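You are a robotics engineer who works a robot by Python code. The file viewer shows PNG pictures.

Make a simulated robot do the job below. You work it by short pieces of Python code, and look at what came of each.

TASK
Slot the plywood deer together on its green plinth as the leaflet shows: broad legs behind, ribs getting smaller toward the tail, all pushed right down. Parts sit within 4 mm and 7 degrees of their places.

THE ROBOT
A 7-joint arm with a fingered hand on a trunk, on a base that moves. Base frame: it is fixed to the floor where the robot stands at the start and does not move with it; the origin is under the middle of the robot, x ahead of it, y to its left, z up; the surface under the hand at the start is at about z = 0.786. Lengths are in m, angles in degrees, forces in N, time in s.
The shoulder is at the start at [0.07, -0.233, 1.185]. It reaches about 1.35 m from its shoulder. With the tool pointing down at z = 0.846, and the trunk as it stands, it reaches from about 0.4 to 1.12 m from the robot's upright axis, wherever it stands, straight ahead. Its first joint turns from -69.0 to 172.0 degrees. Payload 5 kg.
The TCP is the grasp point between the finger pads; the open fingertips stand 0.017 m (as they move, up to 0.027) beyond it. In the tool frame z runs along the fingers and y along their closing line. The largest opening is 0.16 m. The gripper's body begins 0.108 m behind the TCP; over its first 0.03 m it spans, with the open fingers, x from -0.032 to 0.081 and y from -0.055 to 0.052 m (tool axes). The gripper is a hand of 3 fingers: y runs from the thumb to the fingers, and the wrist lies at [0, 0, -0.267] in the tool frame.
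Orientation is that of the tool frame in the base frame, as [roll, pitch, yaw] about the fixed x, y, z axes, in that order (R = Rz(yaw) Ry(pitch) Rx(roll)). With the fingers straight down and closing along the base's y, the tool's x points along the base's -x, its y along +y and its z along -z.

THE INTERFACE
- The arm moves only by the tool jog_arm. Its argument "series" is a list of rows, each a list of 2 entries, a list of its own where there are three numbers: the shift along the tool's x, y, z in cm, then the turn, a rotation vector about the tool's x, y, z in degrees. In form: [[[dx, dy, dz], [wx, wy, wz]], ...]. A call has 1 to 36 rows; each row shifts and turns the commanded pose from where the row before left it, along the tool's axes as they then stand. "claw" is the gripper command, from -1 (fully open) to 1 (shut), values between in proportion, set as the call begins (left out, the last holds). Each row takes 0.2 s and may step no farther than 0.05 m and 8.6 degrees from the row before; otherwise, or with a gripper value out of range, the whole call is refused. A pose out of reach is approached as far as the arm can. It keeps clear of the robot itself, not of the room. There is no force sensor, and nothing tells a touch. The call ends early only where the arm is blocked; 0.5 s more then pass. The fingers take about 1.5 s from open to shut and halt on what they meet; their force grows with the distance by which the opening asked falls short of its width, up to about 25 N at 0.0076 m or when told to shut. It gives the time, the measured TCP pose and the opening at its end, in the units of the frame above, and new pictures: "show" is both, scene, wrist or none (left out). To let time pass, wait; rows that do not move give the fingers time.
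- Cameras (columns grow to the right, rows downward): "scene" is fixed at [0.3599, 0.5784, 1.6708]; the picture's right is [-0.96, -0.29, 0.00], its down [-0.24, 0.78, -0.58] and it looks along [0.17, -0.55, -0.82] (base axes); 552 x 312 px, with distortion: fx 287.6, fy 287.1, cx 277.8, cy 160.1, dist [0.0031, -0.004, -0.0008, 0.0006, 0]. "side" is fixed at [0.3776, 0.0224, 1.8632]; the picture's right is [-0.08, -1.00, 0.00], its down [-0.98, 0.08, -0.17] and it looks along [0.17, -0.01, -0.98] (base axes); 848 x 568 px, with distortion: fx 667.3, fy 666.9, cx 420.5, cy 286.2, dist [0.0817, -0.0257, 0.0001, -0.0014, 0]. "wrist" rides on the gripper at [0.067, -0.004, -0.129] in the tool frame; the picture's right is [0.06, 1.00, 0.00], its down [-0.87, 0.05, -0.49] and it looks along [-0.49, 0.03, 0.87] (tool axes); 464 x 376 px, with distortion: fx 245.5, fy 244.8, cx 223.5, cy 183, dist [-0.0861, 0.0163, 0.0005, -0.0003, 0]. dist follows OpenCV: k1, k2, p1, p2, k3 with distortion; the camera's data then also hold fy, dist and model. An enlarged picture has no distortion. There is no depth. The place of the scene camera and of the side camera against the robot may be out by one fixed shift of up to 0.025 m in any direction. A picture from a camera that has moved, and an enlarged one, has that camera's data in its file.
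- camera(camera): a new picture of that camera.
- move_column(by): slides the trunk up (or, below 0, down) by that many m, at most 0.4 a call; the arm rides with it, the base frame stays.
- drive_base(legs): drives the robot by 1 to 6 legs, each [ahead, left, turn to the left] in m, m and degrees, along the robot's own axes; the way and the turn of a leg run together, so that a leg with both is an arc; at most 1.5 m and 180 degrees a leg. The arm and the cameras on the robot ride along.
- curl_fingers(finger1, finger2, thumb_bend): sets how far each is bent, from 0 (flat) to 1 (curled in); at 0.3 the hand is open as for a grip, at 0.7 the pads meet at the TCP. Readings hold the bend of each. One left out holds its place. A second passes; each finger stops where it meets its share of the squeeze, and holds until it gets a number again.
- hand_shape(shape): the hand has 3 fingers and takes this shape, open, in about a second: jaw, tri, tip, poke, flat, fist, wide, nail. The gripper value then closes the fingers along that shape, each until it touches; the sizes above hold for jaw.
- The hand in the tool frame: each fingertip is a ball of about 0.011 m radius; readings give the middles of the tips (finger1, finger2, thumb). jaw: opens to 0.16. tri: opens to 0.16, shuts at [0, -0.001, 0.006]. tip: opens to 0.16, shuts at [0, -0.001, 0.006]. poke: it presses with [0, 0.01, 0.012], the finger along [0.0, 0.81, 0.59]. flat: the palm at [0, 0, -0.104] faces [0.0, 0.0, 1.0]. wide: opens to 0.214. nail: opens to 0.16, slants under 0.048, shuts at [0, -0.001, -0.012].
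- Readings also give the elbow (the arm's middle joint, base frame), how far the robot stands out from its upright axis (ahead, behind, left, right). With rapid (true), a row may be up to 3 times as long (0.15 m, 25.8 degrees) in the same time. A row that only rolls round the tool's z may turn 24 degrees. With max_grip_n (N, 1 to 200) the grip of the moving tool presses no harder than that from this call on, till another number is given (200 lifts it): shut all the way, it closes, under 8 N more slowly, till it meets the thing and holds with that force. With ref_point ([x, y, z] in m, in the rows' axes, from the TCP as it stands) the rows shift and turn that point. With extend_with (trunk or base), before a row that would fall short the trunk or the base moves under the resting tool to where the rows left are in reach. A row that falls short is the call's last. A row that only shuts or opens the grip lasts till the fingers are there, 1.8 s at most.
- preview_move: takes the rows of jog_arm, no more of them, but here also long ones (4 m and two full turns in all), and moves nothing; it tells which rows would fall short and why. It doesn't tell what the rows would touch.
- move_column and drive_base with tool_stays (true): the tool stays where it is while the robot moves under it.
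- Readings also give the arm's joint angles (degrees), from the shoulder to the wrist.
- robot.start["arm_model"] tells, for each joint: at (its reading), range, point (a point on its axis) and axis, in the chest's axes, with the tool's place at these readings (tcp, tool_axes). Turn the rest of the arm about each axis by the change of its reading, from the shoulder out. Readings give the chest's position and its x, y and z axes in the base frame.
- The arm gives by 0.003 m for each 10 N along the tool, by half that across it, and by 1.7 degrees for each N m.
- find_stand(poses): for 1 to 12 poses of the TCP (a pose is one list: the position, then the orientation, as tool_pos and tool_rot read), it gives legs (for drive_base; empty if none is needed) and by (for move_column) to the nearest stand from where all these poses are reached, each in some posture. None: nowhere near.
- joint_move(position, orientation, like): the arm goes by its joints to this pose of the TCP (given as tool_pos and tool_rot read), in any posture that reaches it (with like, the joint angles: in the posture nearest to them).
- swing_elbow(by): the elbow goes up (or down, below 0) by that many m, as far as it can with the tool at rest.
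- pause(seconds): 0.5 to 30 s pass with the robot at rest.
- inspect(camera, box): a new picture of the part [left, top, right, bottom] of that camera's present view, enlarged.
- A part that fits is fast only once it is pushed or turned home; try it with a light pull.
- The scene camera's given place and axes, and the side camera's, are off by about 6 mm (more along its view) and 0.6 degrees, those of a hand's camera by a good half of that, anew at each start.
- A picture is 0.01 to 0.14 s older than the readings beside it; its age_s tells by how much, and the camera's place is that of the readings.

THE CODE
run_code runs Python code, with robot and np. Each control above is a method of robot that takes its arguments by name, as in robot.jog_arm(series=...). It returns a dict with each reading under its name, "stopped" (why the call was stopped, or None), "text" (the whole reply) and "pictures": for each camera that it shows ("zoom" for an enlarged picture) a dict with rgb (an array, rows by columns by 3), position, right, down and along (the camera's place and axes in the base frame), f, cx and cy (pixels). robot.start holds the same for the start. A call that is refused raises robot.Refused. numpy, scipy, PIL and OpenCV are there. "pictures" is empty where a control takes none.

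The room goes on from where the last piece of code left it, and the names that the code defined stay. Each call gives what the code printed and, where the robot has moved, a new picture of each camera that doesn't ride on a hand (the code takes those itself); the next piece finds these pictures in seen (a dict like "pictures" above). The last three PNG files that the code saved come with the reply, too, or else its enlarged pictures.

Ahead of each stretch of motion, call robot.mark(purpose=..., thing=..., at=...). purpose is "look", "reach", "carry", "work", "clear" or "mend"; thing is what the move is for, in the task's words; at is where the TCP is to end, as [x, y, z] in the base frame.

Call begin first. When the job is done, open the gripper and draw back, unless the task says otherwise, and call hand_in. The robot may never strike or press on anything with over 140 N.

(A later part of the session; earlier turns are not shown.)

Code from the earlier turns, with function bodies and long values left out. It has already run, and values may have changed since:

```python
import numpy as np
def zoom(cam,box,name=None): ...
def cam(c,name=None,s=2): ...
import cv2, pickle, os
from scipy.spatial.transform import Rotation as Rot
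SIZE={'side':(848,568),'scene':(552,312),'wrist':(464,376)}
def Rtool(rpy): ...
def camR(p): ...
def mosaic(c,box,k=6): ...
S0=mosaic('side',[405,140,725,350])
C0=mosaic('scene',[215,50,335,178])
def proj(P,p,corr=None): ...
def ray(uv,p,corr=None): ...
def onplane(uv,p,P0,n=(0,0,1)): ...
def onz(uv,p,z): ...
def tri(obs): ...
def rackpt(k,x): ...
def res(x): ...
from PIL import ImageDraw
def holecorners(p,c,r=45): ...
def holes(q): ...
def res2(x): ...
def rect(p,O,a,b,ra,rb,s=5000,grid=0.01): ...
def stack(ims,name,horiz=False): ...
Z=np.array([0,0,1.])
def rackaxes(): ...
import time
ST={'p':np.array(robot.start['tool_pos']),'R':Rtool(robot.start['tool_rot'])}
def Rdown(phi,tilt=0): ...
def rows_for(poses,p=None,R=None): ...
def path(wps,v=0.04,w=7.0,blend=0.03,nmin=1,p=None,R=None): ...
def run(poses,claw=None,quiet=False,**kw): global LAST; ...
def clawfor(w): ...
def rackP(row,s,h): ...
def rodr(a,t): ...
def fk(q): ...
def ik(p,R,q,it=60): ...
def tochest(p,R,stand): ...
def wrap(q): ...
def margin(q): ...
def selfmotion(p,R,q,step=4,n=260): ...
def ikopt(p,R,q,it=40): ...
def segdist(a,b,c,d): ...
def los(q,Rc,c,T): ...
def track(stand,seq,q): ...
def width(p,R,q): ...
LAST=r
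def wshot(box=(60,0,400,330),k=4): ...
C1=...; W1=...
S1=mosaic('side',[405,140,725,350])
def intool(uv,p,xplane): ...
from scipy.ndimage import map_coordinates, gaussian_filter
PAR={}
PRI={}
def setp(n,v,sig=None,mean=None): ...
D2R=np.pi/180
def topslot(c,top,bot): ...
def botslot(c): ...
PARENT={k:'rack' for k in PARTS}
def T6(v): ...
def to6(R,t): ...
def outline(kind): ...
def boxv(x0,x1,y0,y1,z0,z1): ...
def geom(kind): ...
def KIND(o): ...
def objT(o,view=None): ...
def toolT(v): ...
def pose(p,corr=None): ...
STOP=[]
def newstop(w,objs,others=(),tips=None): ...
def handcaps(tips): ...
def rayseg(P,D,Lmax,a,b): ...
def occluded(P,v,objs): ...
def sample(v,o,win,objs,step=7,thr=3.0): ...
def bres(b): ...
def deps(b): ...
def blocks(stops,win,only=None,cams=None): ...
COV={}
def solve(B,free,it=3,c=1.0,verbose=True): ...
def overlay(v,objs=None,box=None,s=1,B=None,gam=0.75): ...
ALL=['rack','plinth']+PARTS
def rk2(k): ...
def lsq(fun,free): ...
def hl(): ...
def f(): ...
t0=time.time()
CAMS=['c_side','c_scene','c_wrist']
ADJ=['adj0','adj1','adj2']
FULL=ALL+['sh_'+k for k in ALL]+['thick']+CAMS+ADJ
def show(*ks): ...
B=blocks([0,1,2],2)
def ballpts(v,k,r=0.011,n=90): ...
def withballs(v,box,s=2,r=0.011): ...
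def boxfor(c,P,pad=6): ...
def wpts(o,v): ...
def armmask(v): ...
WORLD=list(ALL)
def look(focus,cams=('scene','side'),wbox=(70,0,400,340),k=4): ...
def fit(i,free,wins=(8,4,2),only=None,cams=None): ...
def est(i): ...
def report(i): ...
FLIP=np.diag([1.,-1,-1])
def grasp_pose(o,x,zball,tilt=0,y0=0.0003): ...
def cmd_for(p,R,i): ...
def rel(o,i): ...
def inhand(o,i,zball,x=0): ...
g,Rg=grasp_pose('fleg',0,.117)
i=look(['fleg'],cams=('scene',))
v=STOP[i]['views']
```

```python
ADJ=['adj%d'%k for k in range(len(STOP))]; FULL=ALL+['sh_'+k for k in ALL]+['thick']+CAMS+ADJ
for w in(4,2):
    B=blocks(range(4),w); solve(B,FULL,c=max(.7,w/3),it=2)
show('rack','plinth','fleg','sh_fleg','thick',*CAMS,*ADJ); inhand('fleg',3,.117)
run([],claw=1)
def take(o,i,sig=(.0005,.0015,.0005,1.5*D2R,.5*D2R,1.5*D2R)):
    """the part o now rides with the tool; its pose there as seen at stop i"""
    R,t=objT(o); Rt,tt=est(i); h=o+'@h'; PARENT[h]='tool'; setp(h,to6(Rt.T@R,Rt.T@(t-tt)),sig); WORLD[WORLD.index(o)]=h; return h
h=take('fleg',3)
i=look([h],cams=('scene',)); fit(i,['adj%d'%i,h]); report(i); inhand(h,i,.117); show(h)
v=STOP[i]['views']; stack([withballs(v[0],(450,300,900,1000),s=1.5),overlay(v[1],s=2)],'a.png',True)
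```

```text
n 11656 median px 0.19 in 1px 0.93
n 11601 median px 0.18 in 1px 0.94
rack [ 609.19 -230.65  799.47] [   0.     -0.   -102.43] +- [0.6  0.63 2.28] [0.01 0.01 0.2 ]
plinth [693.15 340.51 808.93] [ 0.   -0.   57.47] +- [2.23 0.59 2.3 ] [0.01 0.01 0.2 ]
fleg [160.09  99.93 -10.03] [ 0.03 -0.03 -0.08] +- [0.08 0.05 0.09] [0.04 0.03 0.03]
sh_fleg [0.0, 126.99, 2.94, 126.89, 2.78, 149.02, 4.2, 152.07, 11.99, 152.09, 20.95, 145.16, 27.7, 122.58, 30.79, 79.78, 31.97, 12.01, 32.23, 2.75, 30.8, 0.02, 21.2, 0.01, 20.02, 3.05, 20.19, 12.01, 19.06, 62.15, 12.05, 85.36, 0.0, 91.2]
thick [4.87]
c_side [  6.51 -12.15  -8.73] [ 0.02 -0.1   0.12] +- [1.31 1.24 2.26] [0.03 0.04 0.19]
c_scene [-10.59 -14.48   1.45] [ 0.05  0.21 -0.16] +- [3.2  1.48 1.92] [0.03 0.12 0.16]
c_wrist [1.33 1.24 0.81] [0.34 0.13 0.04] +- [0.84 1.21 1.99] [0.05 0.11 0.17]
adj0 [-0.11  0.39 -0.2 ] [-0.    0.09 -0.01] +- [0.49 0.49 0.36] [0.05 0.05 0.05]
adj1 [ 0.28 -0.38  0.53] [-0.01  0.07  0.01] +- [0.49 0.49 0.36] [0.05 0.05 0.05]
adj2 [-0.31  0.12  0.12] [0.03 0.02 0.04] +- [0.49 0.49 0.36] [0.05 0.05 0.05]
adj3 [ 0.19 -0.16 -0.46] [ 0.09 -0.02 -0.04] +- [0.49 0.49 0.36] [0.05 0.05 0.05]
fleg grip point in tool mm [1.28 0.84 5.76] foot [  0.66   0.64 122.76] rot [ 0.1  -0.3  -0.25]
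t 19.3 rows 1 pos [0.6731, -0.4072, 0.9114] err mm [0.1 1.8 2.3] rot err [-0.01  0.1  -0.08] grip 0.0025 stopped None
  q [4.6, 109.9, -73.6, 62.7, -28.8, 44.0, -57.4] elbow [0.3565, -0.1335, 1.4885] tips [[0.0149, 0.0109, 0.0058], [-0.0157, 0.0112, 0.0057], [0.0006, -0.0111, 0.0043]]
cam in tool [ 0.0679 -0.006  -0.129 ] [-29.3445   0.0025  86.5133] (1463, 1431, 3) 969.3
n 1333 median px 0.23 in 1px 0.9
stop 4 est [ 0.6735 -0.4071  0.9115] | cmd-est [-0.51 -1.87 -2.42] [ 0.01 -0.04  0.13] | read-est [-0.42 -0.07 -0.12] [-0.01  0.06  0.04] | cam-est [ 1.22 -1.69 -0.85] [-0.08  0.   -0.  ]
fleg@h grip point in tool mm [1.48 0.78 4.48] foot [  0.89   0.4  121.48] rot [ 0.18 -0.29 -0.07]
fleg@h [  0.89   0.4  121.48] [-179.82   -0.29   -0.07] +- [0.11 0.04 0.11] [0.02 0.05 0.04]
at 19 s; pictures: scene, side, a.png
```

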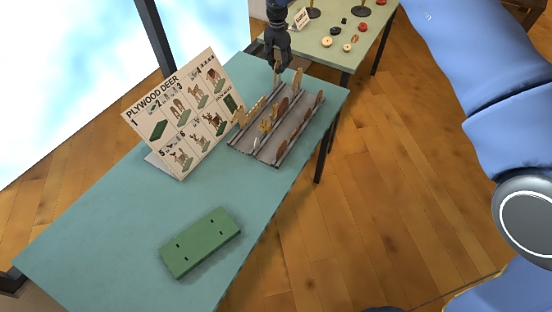

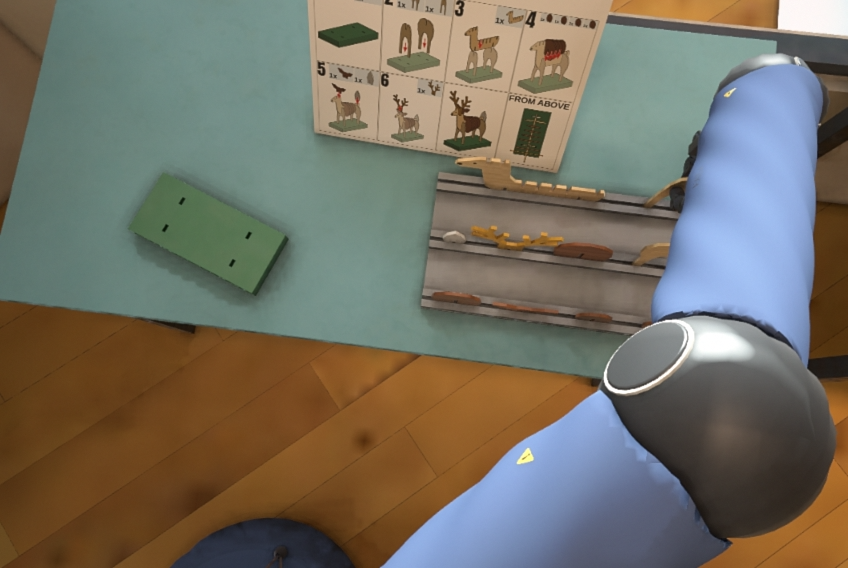

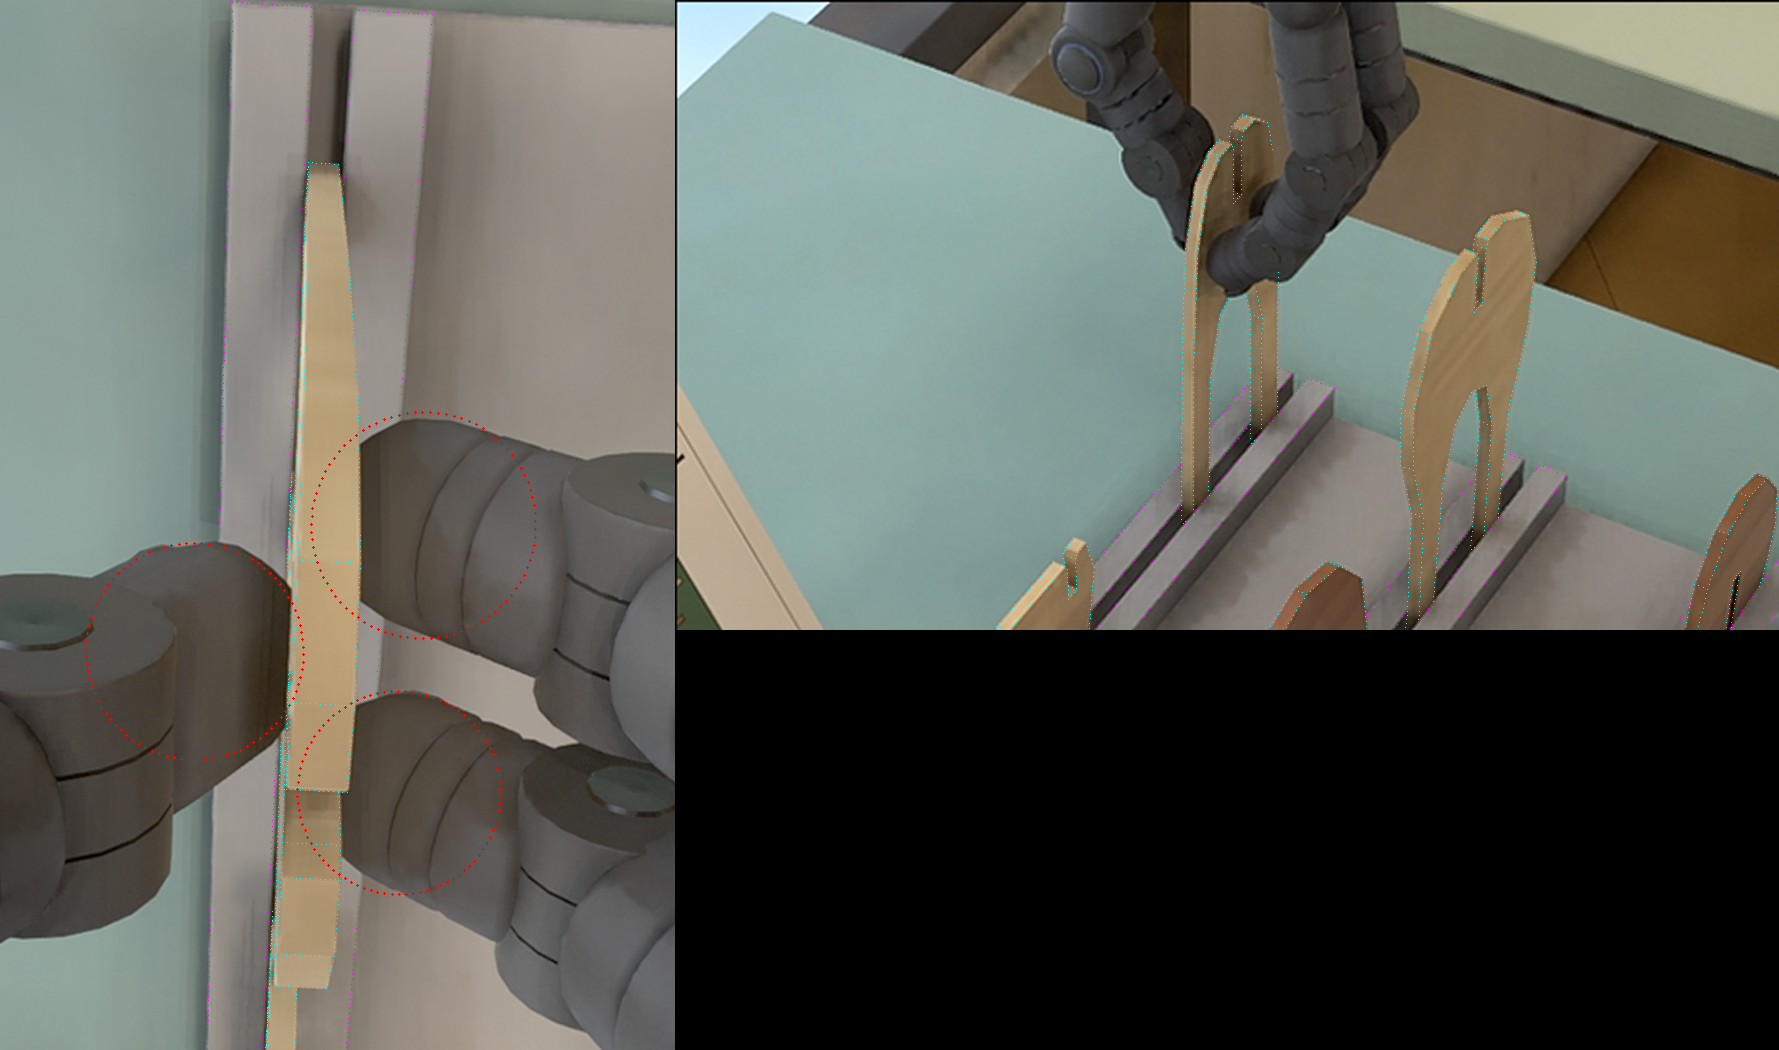

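```python
def plinthT(): return T6(PAR['plinth'])
RX90=Rot.from_euler('z',-90,degrees=True).as_matrix()     # cross plates: part x along the plinth's -y
def tool_for(h,Rp,tp):
    """tool pose that puts held part h at pose (Rp,tp)"""
    Rh,th=T6(PAR[h]); Rt=Rp@Rh.T; return tp-Rt@th,Rt
def leg_target(sx,up):
    R,t=plinthT(); return R@RX90,t+R@np.array([sx*.062,0,up])
p,R=cmd_for(*tool_for('fleg@h',*leg_target(1,0.020)),4); print(p,Rot.from_matrix(R).as_euler('xyz',degrees=True))
p0=ST['p']; R0=ST['R']
mid=lambda t:Rot.from_rotvec(Rot.from_matrix(R@R0.T).as_rotvec()*t).as_matrix()@R0
up=np.r_[p0[:2],1.10]; ov=np.r_[p[:2],1.085]
ps=path([(up,R0),(up+(ov-up)*.72,mid(.8)),(np.r_[p[:2],p[2]+.07],R),(p,R)],v=0.047,blend=0.05)
print(len(ps)); t=robot.preview_move(series=rows_for(ps))['text']; print(t)
print(np.round(np.array([a for a,_ in ps]),3).T)
if t.startswith('every'):
    robot.mark(purpose='carry',thing='front (narrow) legs to the plinth',at=[float(a) for a in p-Z*.035])
    run(ps)
    i=look(['fleg@h','plinth'],wbox=(60,0,464,300))
    v=STOP[i]['views']; overlay(v[0]).save('a.png'); stack([overlay(v[1],s=1.3),overlay(v[2],s=.8)],'b.png',True)
```

```text
[0.7251 0.3924 0.948 ] [179.8412  -0.3214 -32.4732]
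24
every row is in reach
fingertips at the last pose, as now bent (base frame): [[0.731, 0.376, 0.944], [0.705, 0.392, 0.944], [0.73, 0.402, 0.946]]
[[ 0.673  0.673  0.673  0.673  0.675  0.678  0.681  0.684  0.687  0.69   0.693  0.696  0.699  0.702  0.705  0.708  0.711  0.714  0.717  0.72   0.723  0.725
   0.725  0.725]
 [-0.409 -0.409 -0.409 -0.408 -0.377 -0.331 -0.285 -0.238 -0.191 -0.145 -0.098 -0.052 -0.005  0.042  0.088  0.135  0.181  0.226  0.27   0.315  0.359  0.39
   0.392  0.392]
 [ 0.928  0.965  1.012  1.058  1.09   1.098  1.098  1.097  1.096  1.095  1.094  1.093  1.092  1.092  1.091  1.089  1.082  1.07   1.057  1.043  1.027  0.994
   0.964  0.948]]
t 25.2 rows 24 pos [0.7244, 0.3948, 0.9477] err mm [-0.7  2.4 -0.3] rot err [ 0.2   0.02 -0.23] grip 0.0022 stopped None
  q [-41.9, 133.3, 8.4, 108.1, -41.9, 17.3, -66.1] elbow [0.5138, 0.1415, 1.6012] tips [[0.0149, 0.0109, 0.0058], [-0.0157, 0.0112, 0.0057], [0.0004, -0.0097, 0.004]]
cam in tool [ 0.0684 -0.0031 -0.1302] [-29.4866   0.1468  86.3725] (1338, 1771, 3) 969.3
at 25 s; pictures: scene, side, a.png, b.png
```

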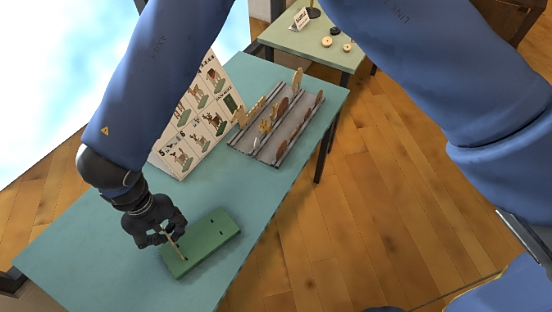

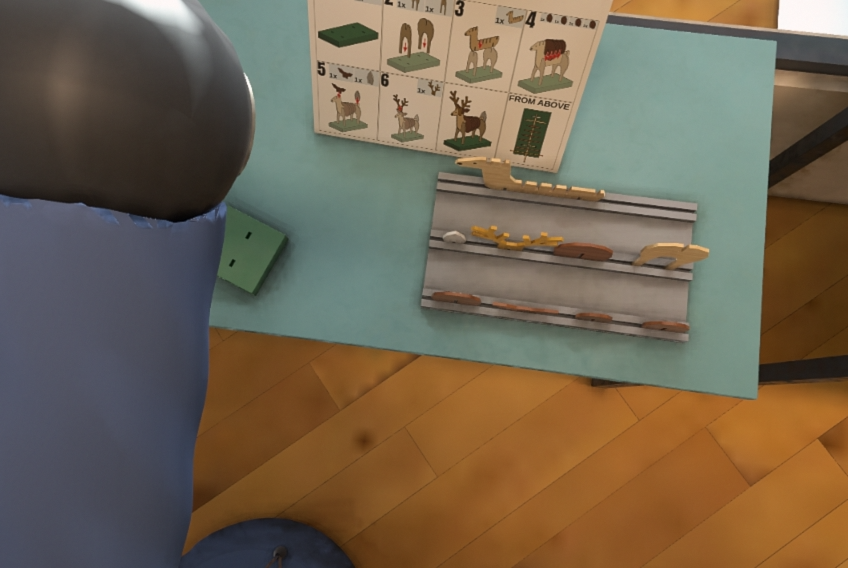

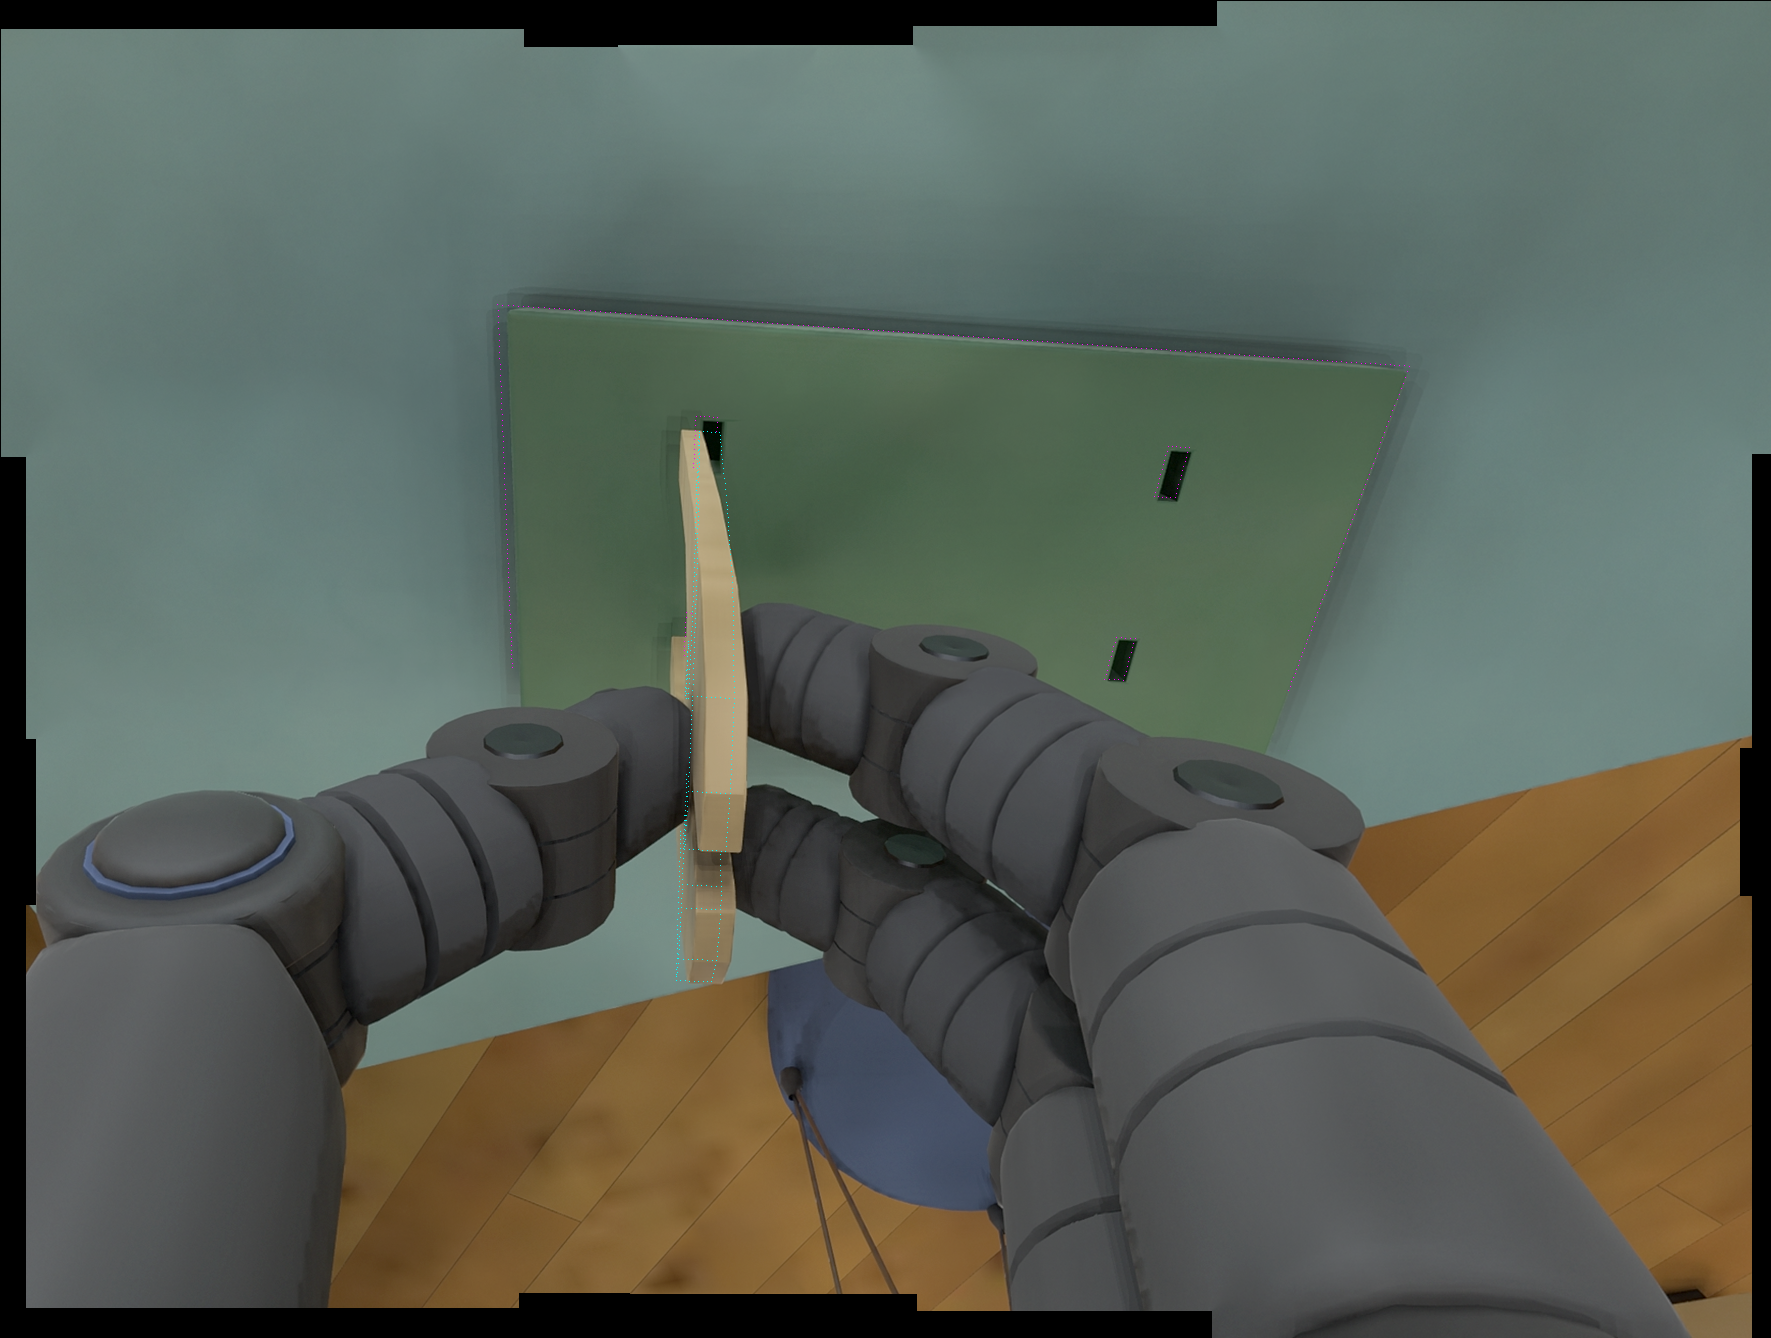

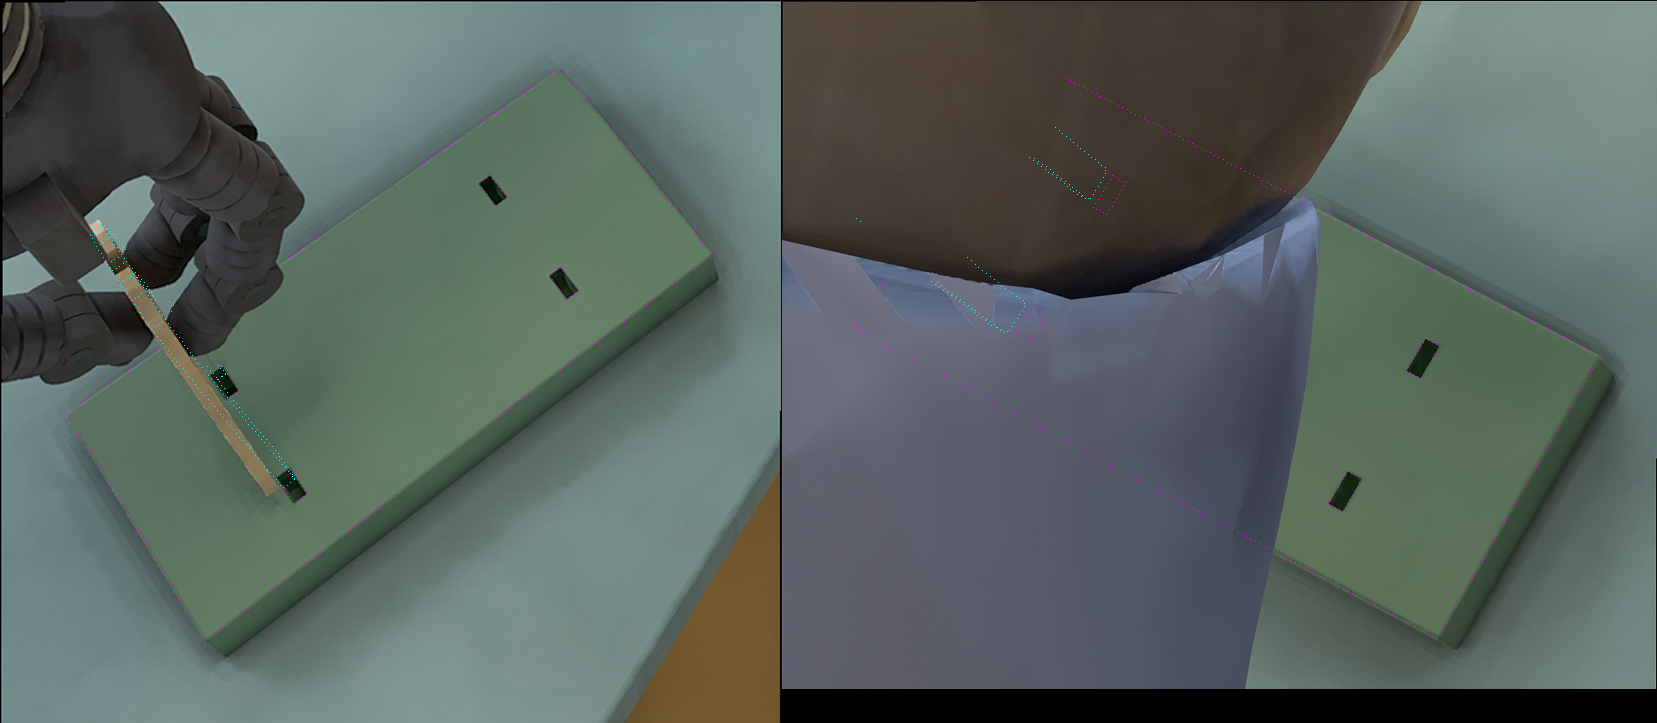

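```python
_sample0=sample
def sample(v,o,win,objs,step=7,thr=3.0):
    b=_sample0(v,o,win,objs,step,thr)
    if b is not None and KIND(o)=='plinth': b['w']=np.where(b['ei']<4,b['w']*0.25,b['w']*1.5)
    return b
def rehold(i,sig=(.0007,.002,.0007,4*D2R,.7*D2R,2*D2R)):
    """give the held part a pose of its own for stop i"""
    old=[o for o in STOP[i]['objs'] if PARENT[o]=='tool'][0]; new=KIND(old)+'@%d'%i; PARENT[new]='tool'; setp(new,PAR[old],sig)
    STOP[i]['objs'][STOP[i]['objs'].index(old)]=new
    if old in WORLD: WORLD[WORLD.index(old)]=new
    return new
def score(o,views,sg=2.0):
    Vx,E=geom(KIND(o)); tot=0
    for v in views:
        key='_e%g'%sg
        if key not in v:
            g=[gaussian_filter(v['rgb'][...,k].astype(np.float32),1.0) for k in range(3)]; gx=[np.gradient(a,axis=1) for a in g]; gy=[np.gradient(a,axis=0) for a in g]
            m=np.sqrt(sum(a*a+b*b for a,b in zip(gx,gy))); sat=(g[0]-g[2]); w=cv2.dilate((sat>25).astype(np.uint8)|((g[0]>135)&(g[2]>125)).astype(np.uint8),np.ones((5,5),np.uint8))
            v[key]=gaussian_filter(np.minimum(m,20)*w,sg)
        R,t=objT(o,v); P=v['_vis'][o]@R.T+t
        if len(P): c=proj(P,v); tot+=map_coordinates(v[key],[c[:,1],c[:,0]],order=1).sum()
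    return tot
def visible_pts(o,v):
    Vx,E=geom(KIND(o)); R,t=objT(o,v); uv=proj(Vx@R.T+t,v)
    L=np.concatenate([Vx[i]+(Vx[j]-Vx[i])*np.linspace(.1,.9,int(1+min(30,np.linalg.norm(uv[i]-uv[j])/8)))[:,None] for i,j in E])
    v.setdefault('_vis',{})[o]=L[~occluded(L@R.T+t,v,STOP[v['stop']]['objs'])]
def coarse(h,i,rx=np.arange(-8,8.01,.25),dy=np.arange(-.002,.0021,.0005),cams=('wrist','scene')):
    views=[v for v in STOP[i]['views'] if v['cam'] in cams]; R0,t0=T6(PAR[h]); piv=np.array([0,0,.0055]); best=(-1,)
    for v in views: visible_pts(h,v)
    for a in rx:
        Ra=Rot.from_euler('x',a,degrees=True).as_matrix()
        for d in dy:
            x=to6(Ra@R0,piv+Ra@(t0-piv)+[0,d,0]); x[3]=x[3]%(2*np.pi); PAR[h]=x; s=score(h,views)
            if s>best[0]: best=(s,a,d,x)
    PAR[h]=best[3]; PRI[h]=(best[3].copy(),PRI[h][1]); print('coarse turn',best[1],'shift',round(best[2]*1000,1))
i=5; h=rehold(5); coarse(h,5)
STOP[5]['views'][2]['mask'].append([(0,0),(820,0),(690,300),(590,900),(0,900)])
PRI['adj5']=(np.zeros(6),PRI['adj5'][1])
wv=STOP[5]['views'][0]
def f(): return np.r_[(proj(hl()[2:],wv)-[(1175,476),(1122.5,660.5)]).ravel(),(proj(hl()[0],wv)-(712,446))*[1,.3]]
s=lsq(f,['adj5']); print(f())
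fit(5,['adj5',h],wins=(8,5,3),cams=('wrist',)); fit(5,['adj5',h],wins=(6,3))
def bundle(stops,wins=(3,2),extra=(),shapes=True):
    objs=list(dict.fromkeys(o for k in stops for o in STOP[k]['objs']))
    free=objs+(['sh_'+k for k in ALL]+['thick'] if shapes else [])+CAMS+['adj%d'%k for k in stops]
    for w in wins:
        B=blocks(stops,w); solve(B,free,c=max(.7,w/3),it=2,verbose=(w==wins[-1]))
    return B
t0=time.time(); B=bundle(range(6),wins=(5,3,2)); print(time.time()-t0)
show('rack','plinth','sh_plinth','sh_fleg',*CAMS,*['adj%d'%k for k in range(6)],h); report(5); inhand(h,5,.117)
def inframe(o,ref,i):
    v=STOP[i]['views'][0]; R,t=objT(o,v); Rr,tr=ref
    print(o,'off its target: mm',np.round(Rr.T@(t-tr)*1000,2),'deg',np.round(Rot.from_matrix(Rr.T@R).as_rotvec(degrees=True),2))
inframe(h,leg_target(1,0),5)
v=STOP[5]['views']; stack([overlay(v[0],box=(600,380,820,1000),s=2),overlay(v[1],box=(40,140,280,420),s=4)],'a.png',True)
```

```text
coarse turn 2.25 shift 0.5
[ 0.2217 -0.6398  0.5126  0.5428 -1.4023 -0.1714]
n 388 median px 0.31 in 1px 0.78
n 648 median px 0.35 in 1px 0.88
n 13641 median px 0.19 in 1px 0.94
21.246944427490234
rack [ 609.17 -231.11  798.08] [   0.     -0.   -102.24] +- [0.39 0.35 0.51] [0.01 0.01 0.07]
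plinth [691.39 340.33 807.23] [-0.   -0.   57.64] +- [0.66 0.39 0.55] [0.01 0.01 0.07]
sh_plinth [229.41, 109.72, 24.0, 124.02, 51.99, 5.52, 12.75]
sh_fleg [0.0, 126.99, 3.0, 126.82, 2.67, 148.8, 4.24, 152.02, 11.96, 152.09, 20.99, 145.09, 27.7, 122.53, 30.79, 79.78, 31.99, 12.0, 32.18, 2.78, 30.79, 0.01, 21.21, -0.01, 19.21, 2.4, 20.24, 11.9, 19.05, 62.17, 12.04, 85.31, 0.0, 91.18]
c_side [  7.27 -11.05  -7.34] [ 0.02 -0.1  -0.06] +- [0.54 0.6  0.56] [0.03 0.02 0.06]
c_scene [ -7.83 -13.45   2.94] [ 0.08  0.1  -0.31] +- [0.99 0.6  0.54] [0.02 0.04 0.05]
c_wrist [0.69 0.73 1.97] [ 0.33  0.21 -0.11] +- [0.43 0.38 0.41] [0.04 0.05 0.07]
adj0 [-0.16  0.34 -0.44] [-0.03  0.1   0.  ] +- [0.41 0.43 0.3 ] [0.05 0.05 0.04]
adj1 [ 0.22 -0.41  0.29] [-0.04  0.07  0.02] +- [0.41 0.42 0.3 ] [0.05 0.05 0.04]
adj2 [-0.21 -0.17 -0.06] [-0.03  0.01  0.05] +- [0.36 0.32 0.3 ] [0.04 0.04 0.04]
adj3 [ 0.32 -0.52 -0.65] [ 0.04 -0.02 -0.03] +- [0.36 0.32 0.3 ] [0.04 0.04 0.04]
adj4 [-0.28  0.55  0.27] [-0.01 -0.03 -0.01] +- [0.36 0.32 0.3 ] [0.05 0.05 0.04]
adj5 [0.19 0.19 0.61] [-0.03  0.15  0.  ] +- [0.67 0.51 0.38] [0.05 0.07 0.05]
fleg@5 [  1.02  -4.52 121.5 ] [182.55  -0.35  -0.17] +- [0.33 0.39 0.42] [0.05 0.07 0.08]
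stop 5 est [0.7248 0.394  0.9486] | cmd-est [ 0.35 -1.62 -0.61] [-0.16 -0.22  0.17] | read-est [-0.4   0.79 -0.89] [ 0.04 -0.21 -0.05] | cam-est [ 0.01 -1.17 -0.33] [ 0.01 -0.1   0.04]
fleg@5 grip point in tool mm [1.74 0.68 4.62] foot [  1.02  -4.52 121.5 ] rot [ 2.55 -0.35 -0.16]
fleg@5 off its target: mm [ 0.64  5.43 19.85] deg [ 2.4   0.29 -0.13]
at 25 s; pictures: a.png
```

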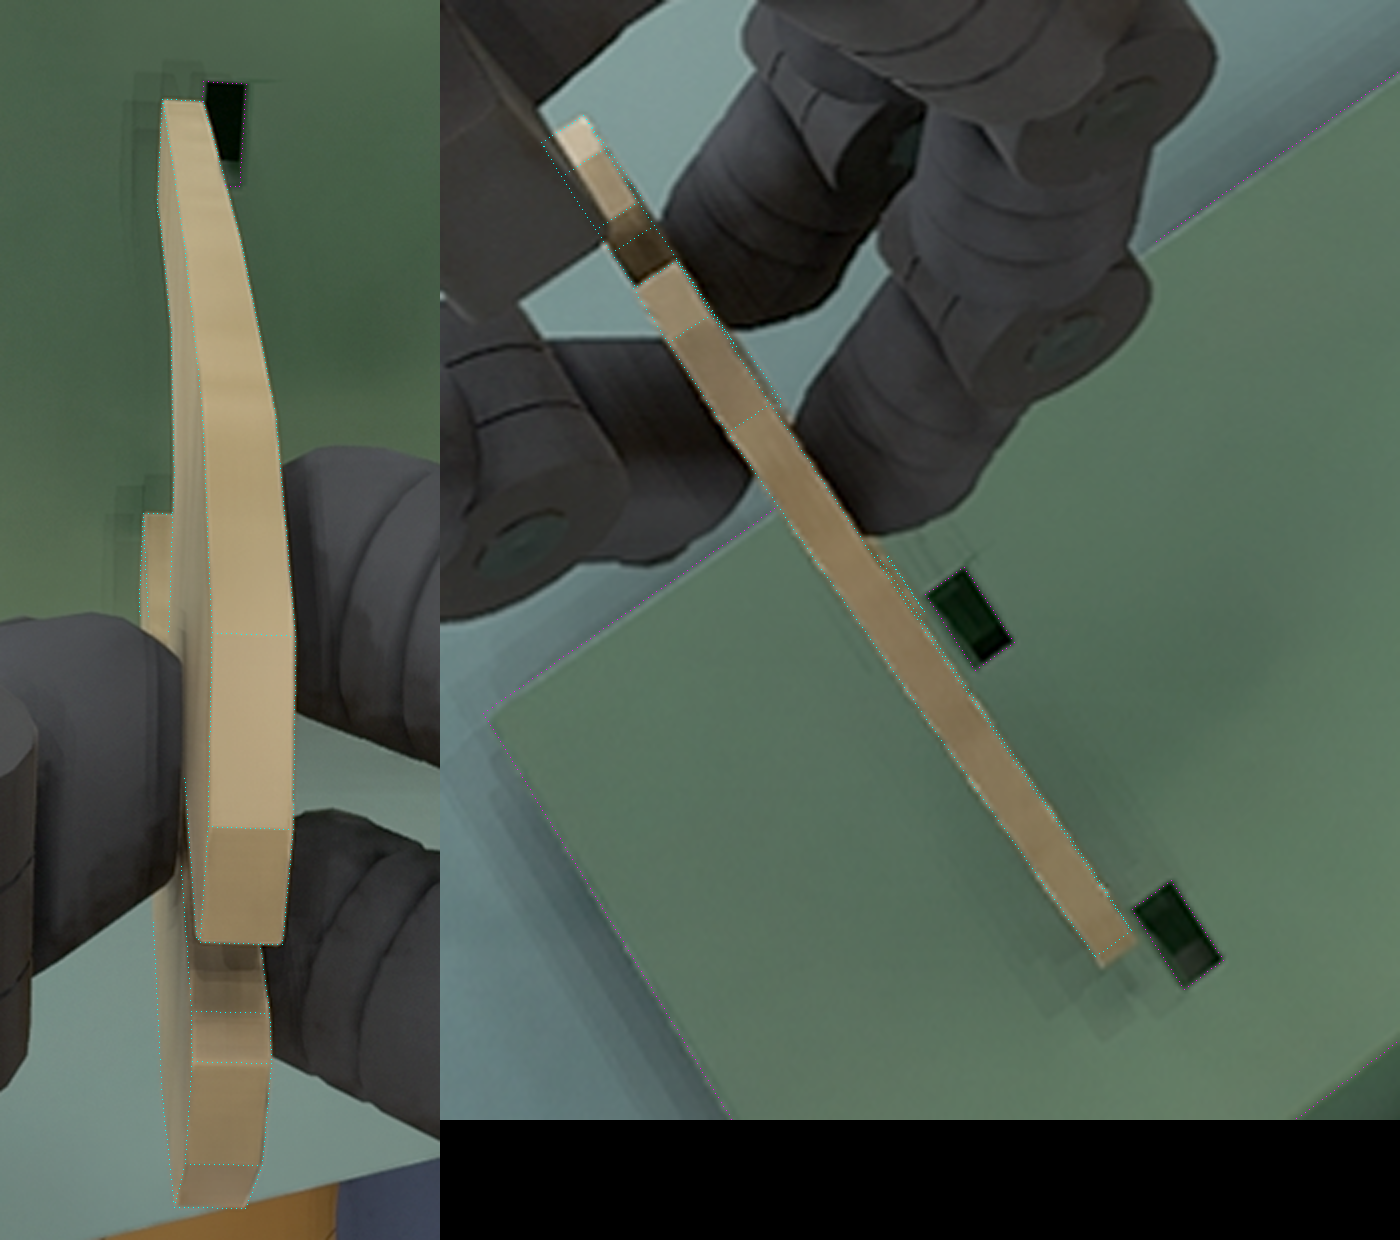

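```python
def held(): return [o for o in WORLD if PARENT[o]=='tool'][0]
def aim(ref,i): return cmd_for(*tool_for(held(),*ref),i)
p,R=aim(leg_target(1,0.003),5)
run(path([(p,R)],v=0.01))
i=look([held(),'plinth'],cams=('scene',),wbox=(110,40,400,260),k=5); h=rehold(i); coarse(h,i,rx=np.arange(-3,3.01,.2))
fit(i,['adj%d'%i,h],wins=(8,5,3,2)); report(i); inhand(h,i,.117); inframe(h,leg_target(1,0),i)
def near(v,P,r,s):
    c=proj(P,v); return overlay(v,box=(c[0]-r[0],c[1]-r[1],c[0]+r[0],c[1]+r[1]),s=s,gam=.6)
v=STOP[i]['views']; stack([near(v[0],hl()[0],(60,70),6),near(v[1],hl()[1],(35,45),9)],'a.png',True)
```

```text
t 26.1 rows 2 pos [0.7223, 0.3941, 0.9319] err mm [-1.6  1.3  0.7] rot err [0.23 0.24 0.03] grip 0.0022 stopped None
  q [-44.6, 135.0, 9.0, 107.0, -42.1, 17.9, -65.8] elbow [0.526, 0.1621, 1.5959] tips [[0.0149, 0.0109, 0.0058], [-0.0157, 0.0112, 0.0057], [0.0004, -0.0097, 0.004]]
cam in tool [ 0.0676 -0.0052 -0.1306] [-29.325  -0.029  86.457] (1182, 1536, 3) 1217.3
coarse turn 2.6645352591003757e-15 shift 0.0
n 661 median px 0.26 in 1px 0.91
stop 6 est [0.7236 0.3943 0.9329] | cmd-est [ 0.33 -1.54 -1.67] [-0.22 -0.2  -0.06] | read-est [-1.27 -0.21 -0.96] [ 0.    0.04 -0.03] | cam-est [ 0.24  0.28 -0.21] [ 0.05 -0.08 -0.01]
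fleg@6 grip point in tool mm [1.66 0.7  4.78] foot [  0.99  -4.54 121.66] rot [ 2.56 -0.33 -0.16]
fleg@6 off its target: mm [-0.01  0.08  3.9 ] deg [ 0.08 -0.    0.24]
at 26 s; pictures: scene, side, a.png
```

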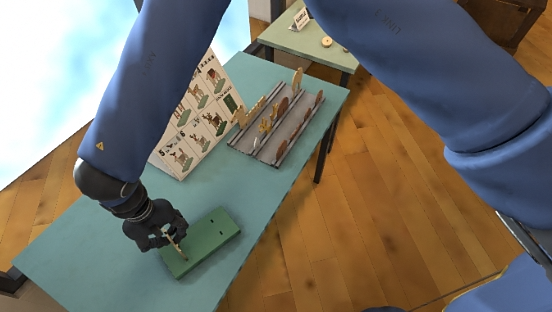

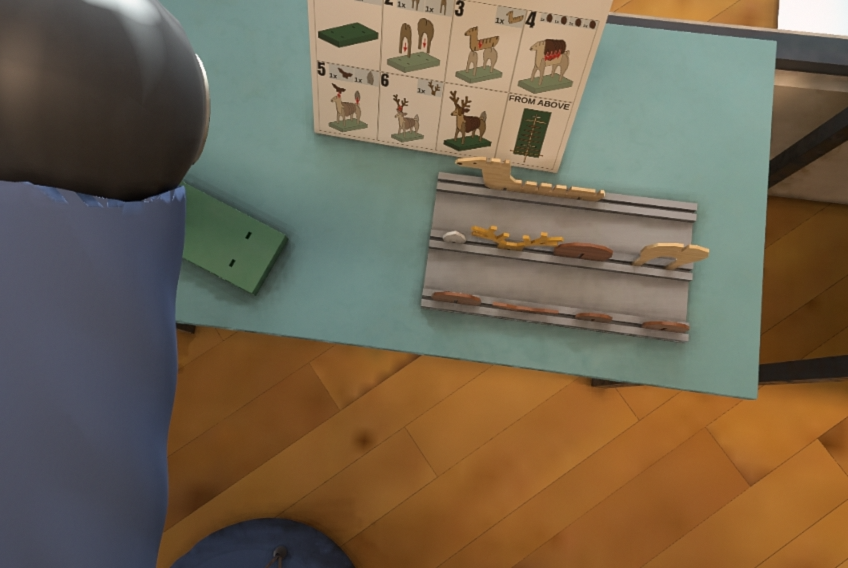

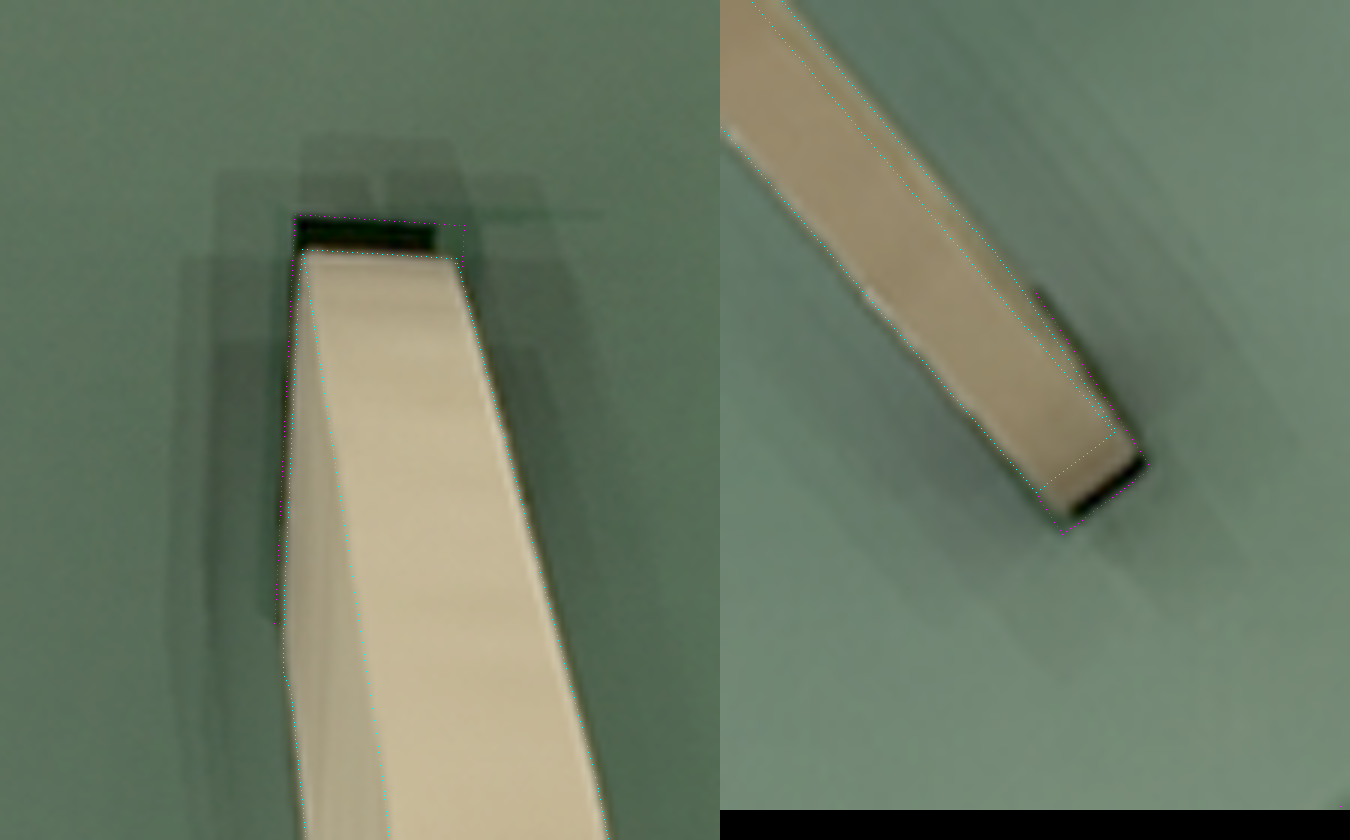

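```python
p,R=aim(leg_target(1,-0.009),6)
run(path([(p,R)],v=0.006))
def relook(focus=('plinth',),cams=('scene',),wbox=(110,40,400,260),k=5,rx=np.arange(-5,5.01,.25),docoarse=True):
    i=look([held()]+list(focus),cams=cams,wbox=wbox,k=k); h=rehold(i)
    if docoarse: coarse(h,i,rx=rx)
    fit(i,['adj%d'%i,h],wins=(8,5,3,2)); report(i); return i,h
i,h=relook(); inhand(h,i,.117); inframe(h,leg_target(1,0),i)
v=STOP[i]['views']; stack([near(v[0],hl()[0],(60,70),6),near(v[1],hl()[1],(35,45),9)],'a.png',True)
```

```text
t 27.1 rows 4 pos [0.7242, 0.3931, 0.9194] err mm [0.2 0.3 1.1] rot err [0.29 0.2  0.27] grip 0.0022 stopped None
  q [-45.9, 134.8, 9.1, 106.6, -41.5, 17.3, -65.9] elbow [0.5287, 0.1656, 1.5879] tips [[0.0149, 0.0109, 0.0058], [-0.0157, 0.0112, 0.0057], [0.0004, -0.0097, 0.004]]
cam in tool [ 0.0667 -0.0034 -0.13  ] [-29.4739   0.0174  86.4021] (1182, 1536, 3) 1217.3
coarse turn 0.5 shift 0.0
n 603 median px 0.31 in 1px 0.86
stop 7 est [0.724  0.3928 0.9213] | cmd-est [ 0.01  0.09 -3.02] [-0.32 -0.16 -0.28] | read-est [ 0.24  0.35 -1.91] [-0.03  0.03 -0.  ] | cam-est [-0.32 -0.14 -1.48] [0.05 0.07 0.06]
fleg@7 grip point in tool mm [1.56 0.72 4.93] foot [  0.54  -5.57 121.75] rot [ 3.08 -0.5  -0.08]
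fleg@7 off its target: mm [ 0.66  0.07 -7.79] deg [0.63 0.19 0.13]
at 27 s; pictures: scene, side, a.png
```

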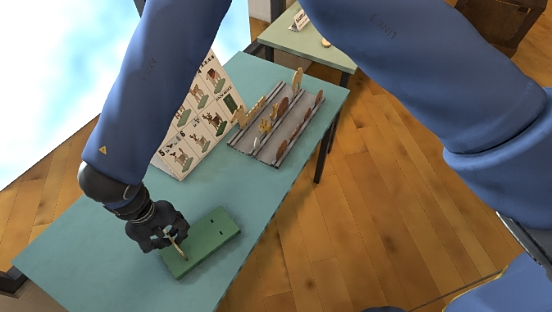

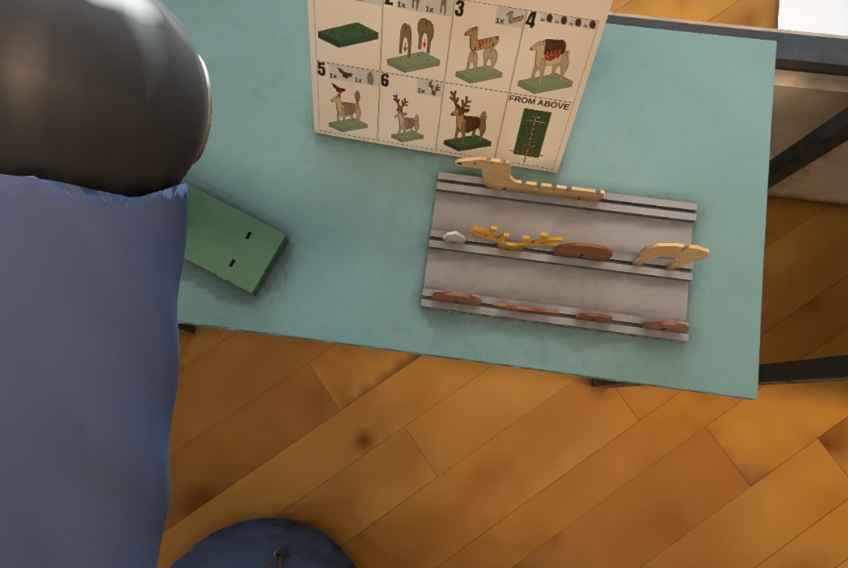

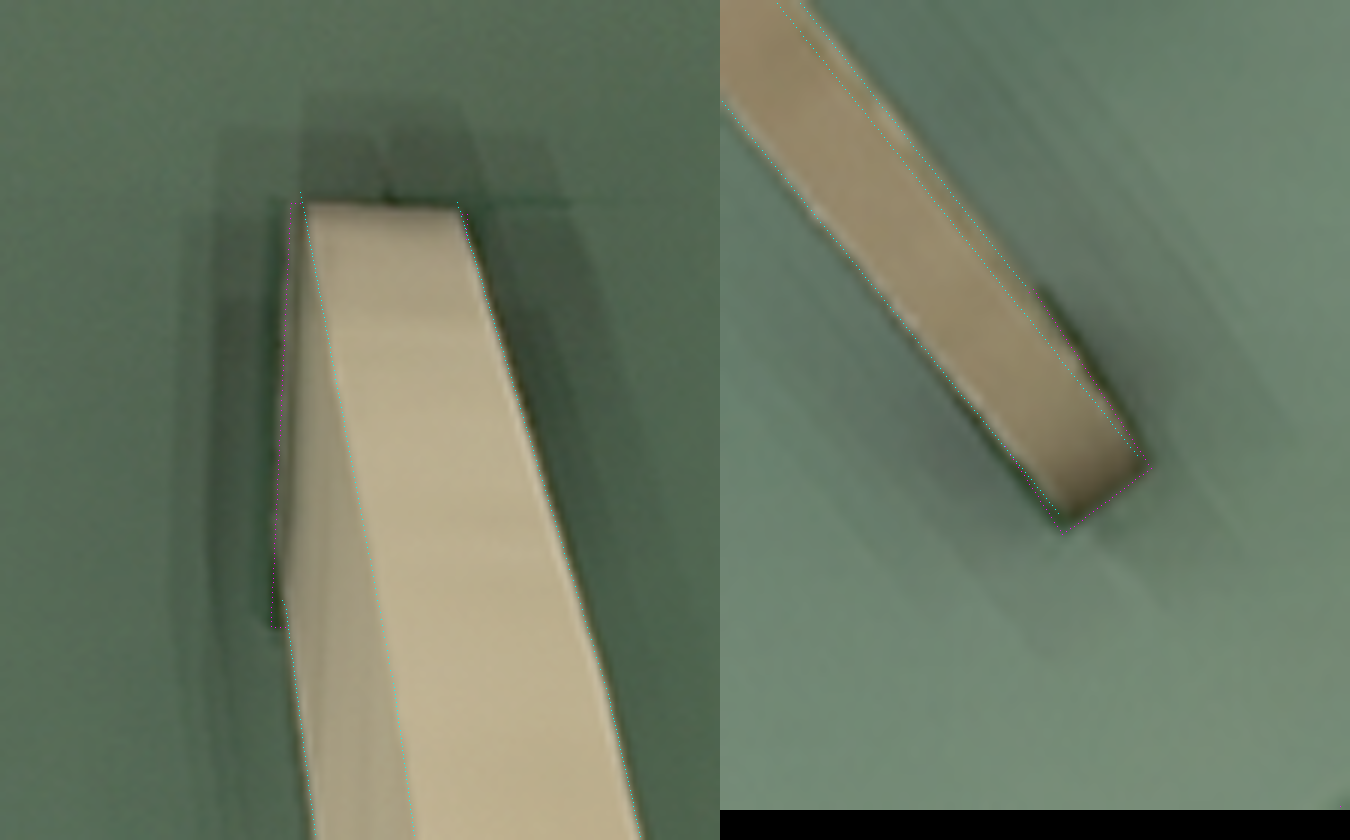

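```python
def aim_pos(ref,i,gp):
    """keep the tool's attitude; bring the held part's point gp to where it belongs"""
    R,t=objT(held(),STOP[i]['views'][0]); return STOP[i]['cmd'][0]+(ref[1]+ref[0]@gp)-(t+R@gp),STOP[i]['cmd'][1]
p,R=aim_pos(leg_target(1,-0.0145),7,np.array([0,0,.117])); print((p-ST['p'])*1000)
robot.mark(purpose='work',thing='press the front legs home',at=[float(a) for a in p])
run(path([(p,R)],v=0.004))
i,h=relook(); inhand(h,i,.117); inframe(h,leg_target(1,0),i)
v=STOP[i]['views']; stack([near(v[0],hl()[0],(60,70),6),near(v[1],hl()[1],(35,45),9)],'a.png',True)
```

```text
[-0.2327  1.5851 -6.7057]
t 27.8 rows 2 pos [0.7232, 0.3952, 0.9143] err mm [-0.5  0.8  2.7] rot err [0.29 0.2  0.27] grip 0.0022 stopped None
  q [-46.8, 135.0, 9.4, 106.4, -41.1, 16.8, -65.6] elbow [0.5331, 0.17, 1.583] tips [[0.0149, 0.0109, 0.0058], [-0.0157, 0.0112, 0.0057], [0.0004, -0.0097, 0.004]]
cam in tool [ 0.0674 -0.0042 -0.1283] [-29.3585   0.1454  86.5092] (1182, 1536, 3) 1217.3
coarse turn -0.5 shift 0.0
n 591 median px 0.29 in 1px 0.87
stop 8 est [0.7237 0.3945 0.9138] | cmd-est [ 0.07 -0.11 -2.21] [-0.21 -0.27 -0.22] | read-est [-0.47  0.66  0.5 ] [ 0.08 -0.07  0.05] | cam-est [ 0.02  0.1  -0.99] [-0.01 -0.08  0.01]
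fleg@8 grip point in tool mm [1.59 0.71 4.86] foot [  1.14  -4.62 121.74] rot [ 2.61 -0.22 -0.1 ]
fleg@8 off its target: mm [ -0.01   0.16 -15.24] deg [ 0.01 -0.06  0.11]
at 28 s; pictures: scene, side, a.png
```

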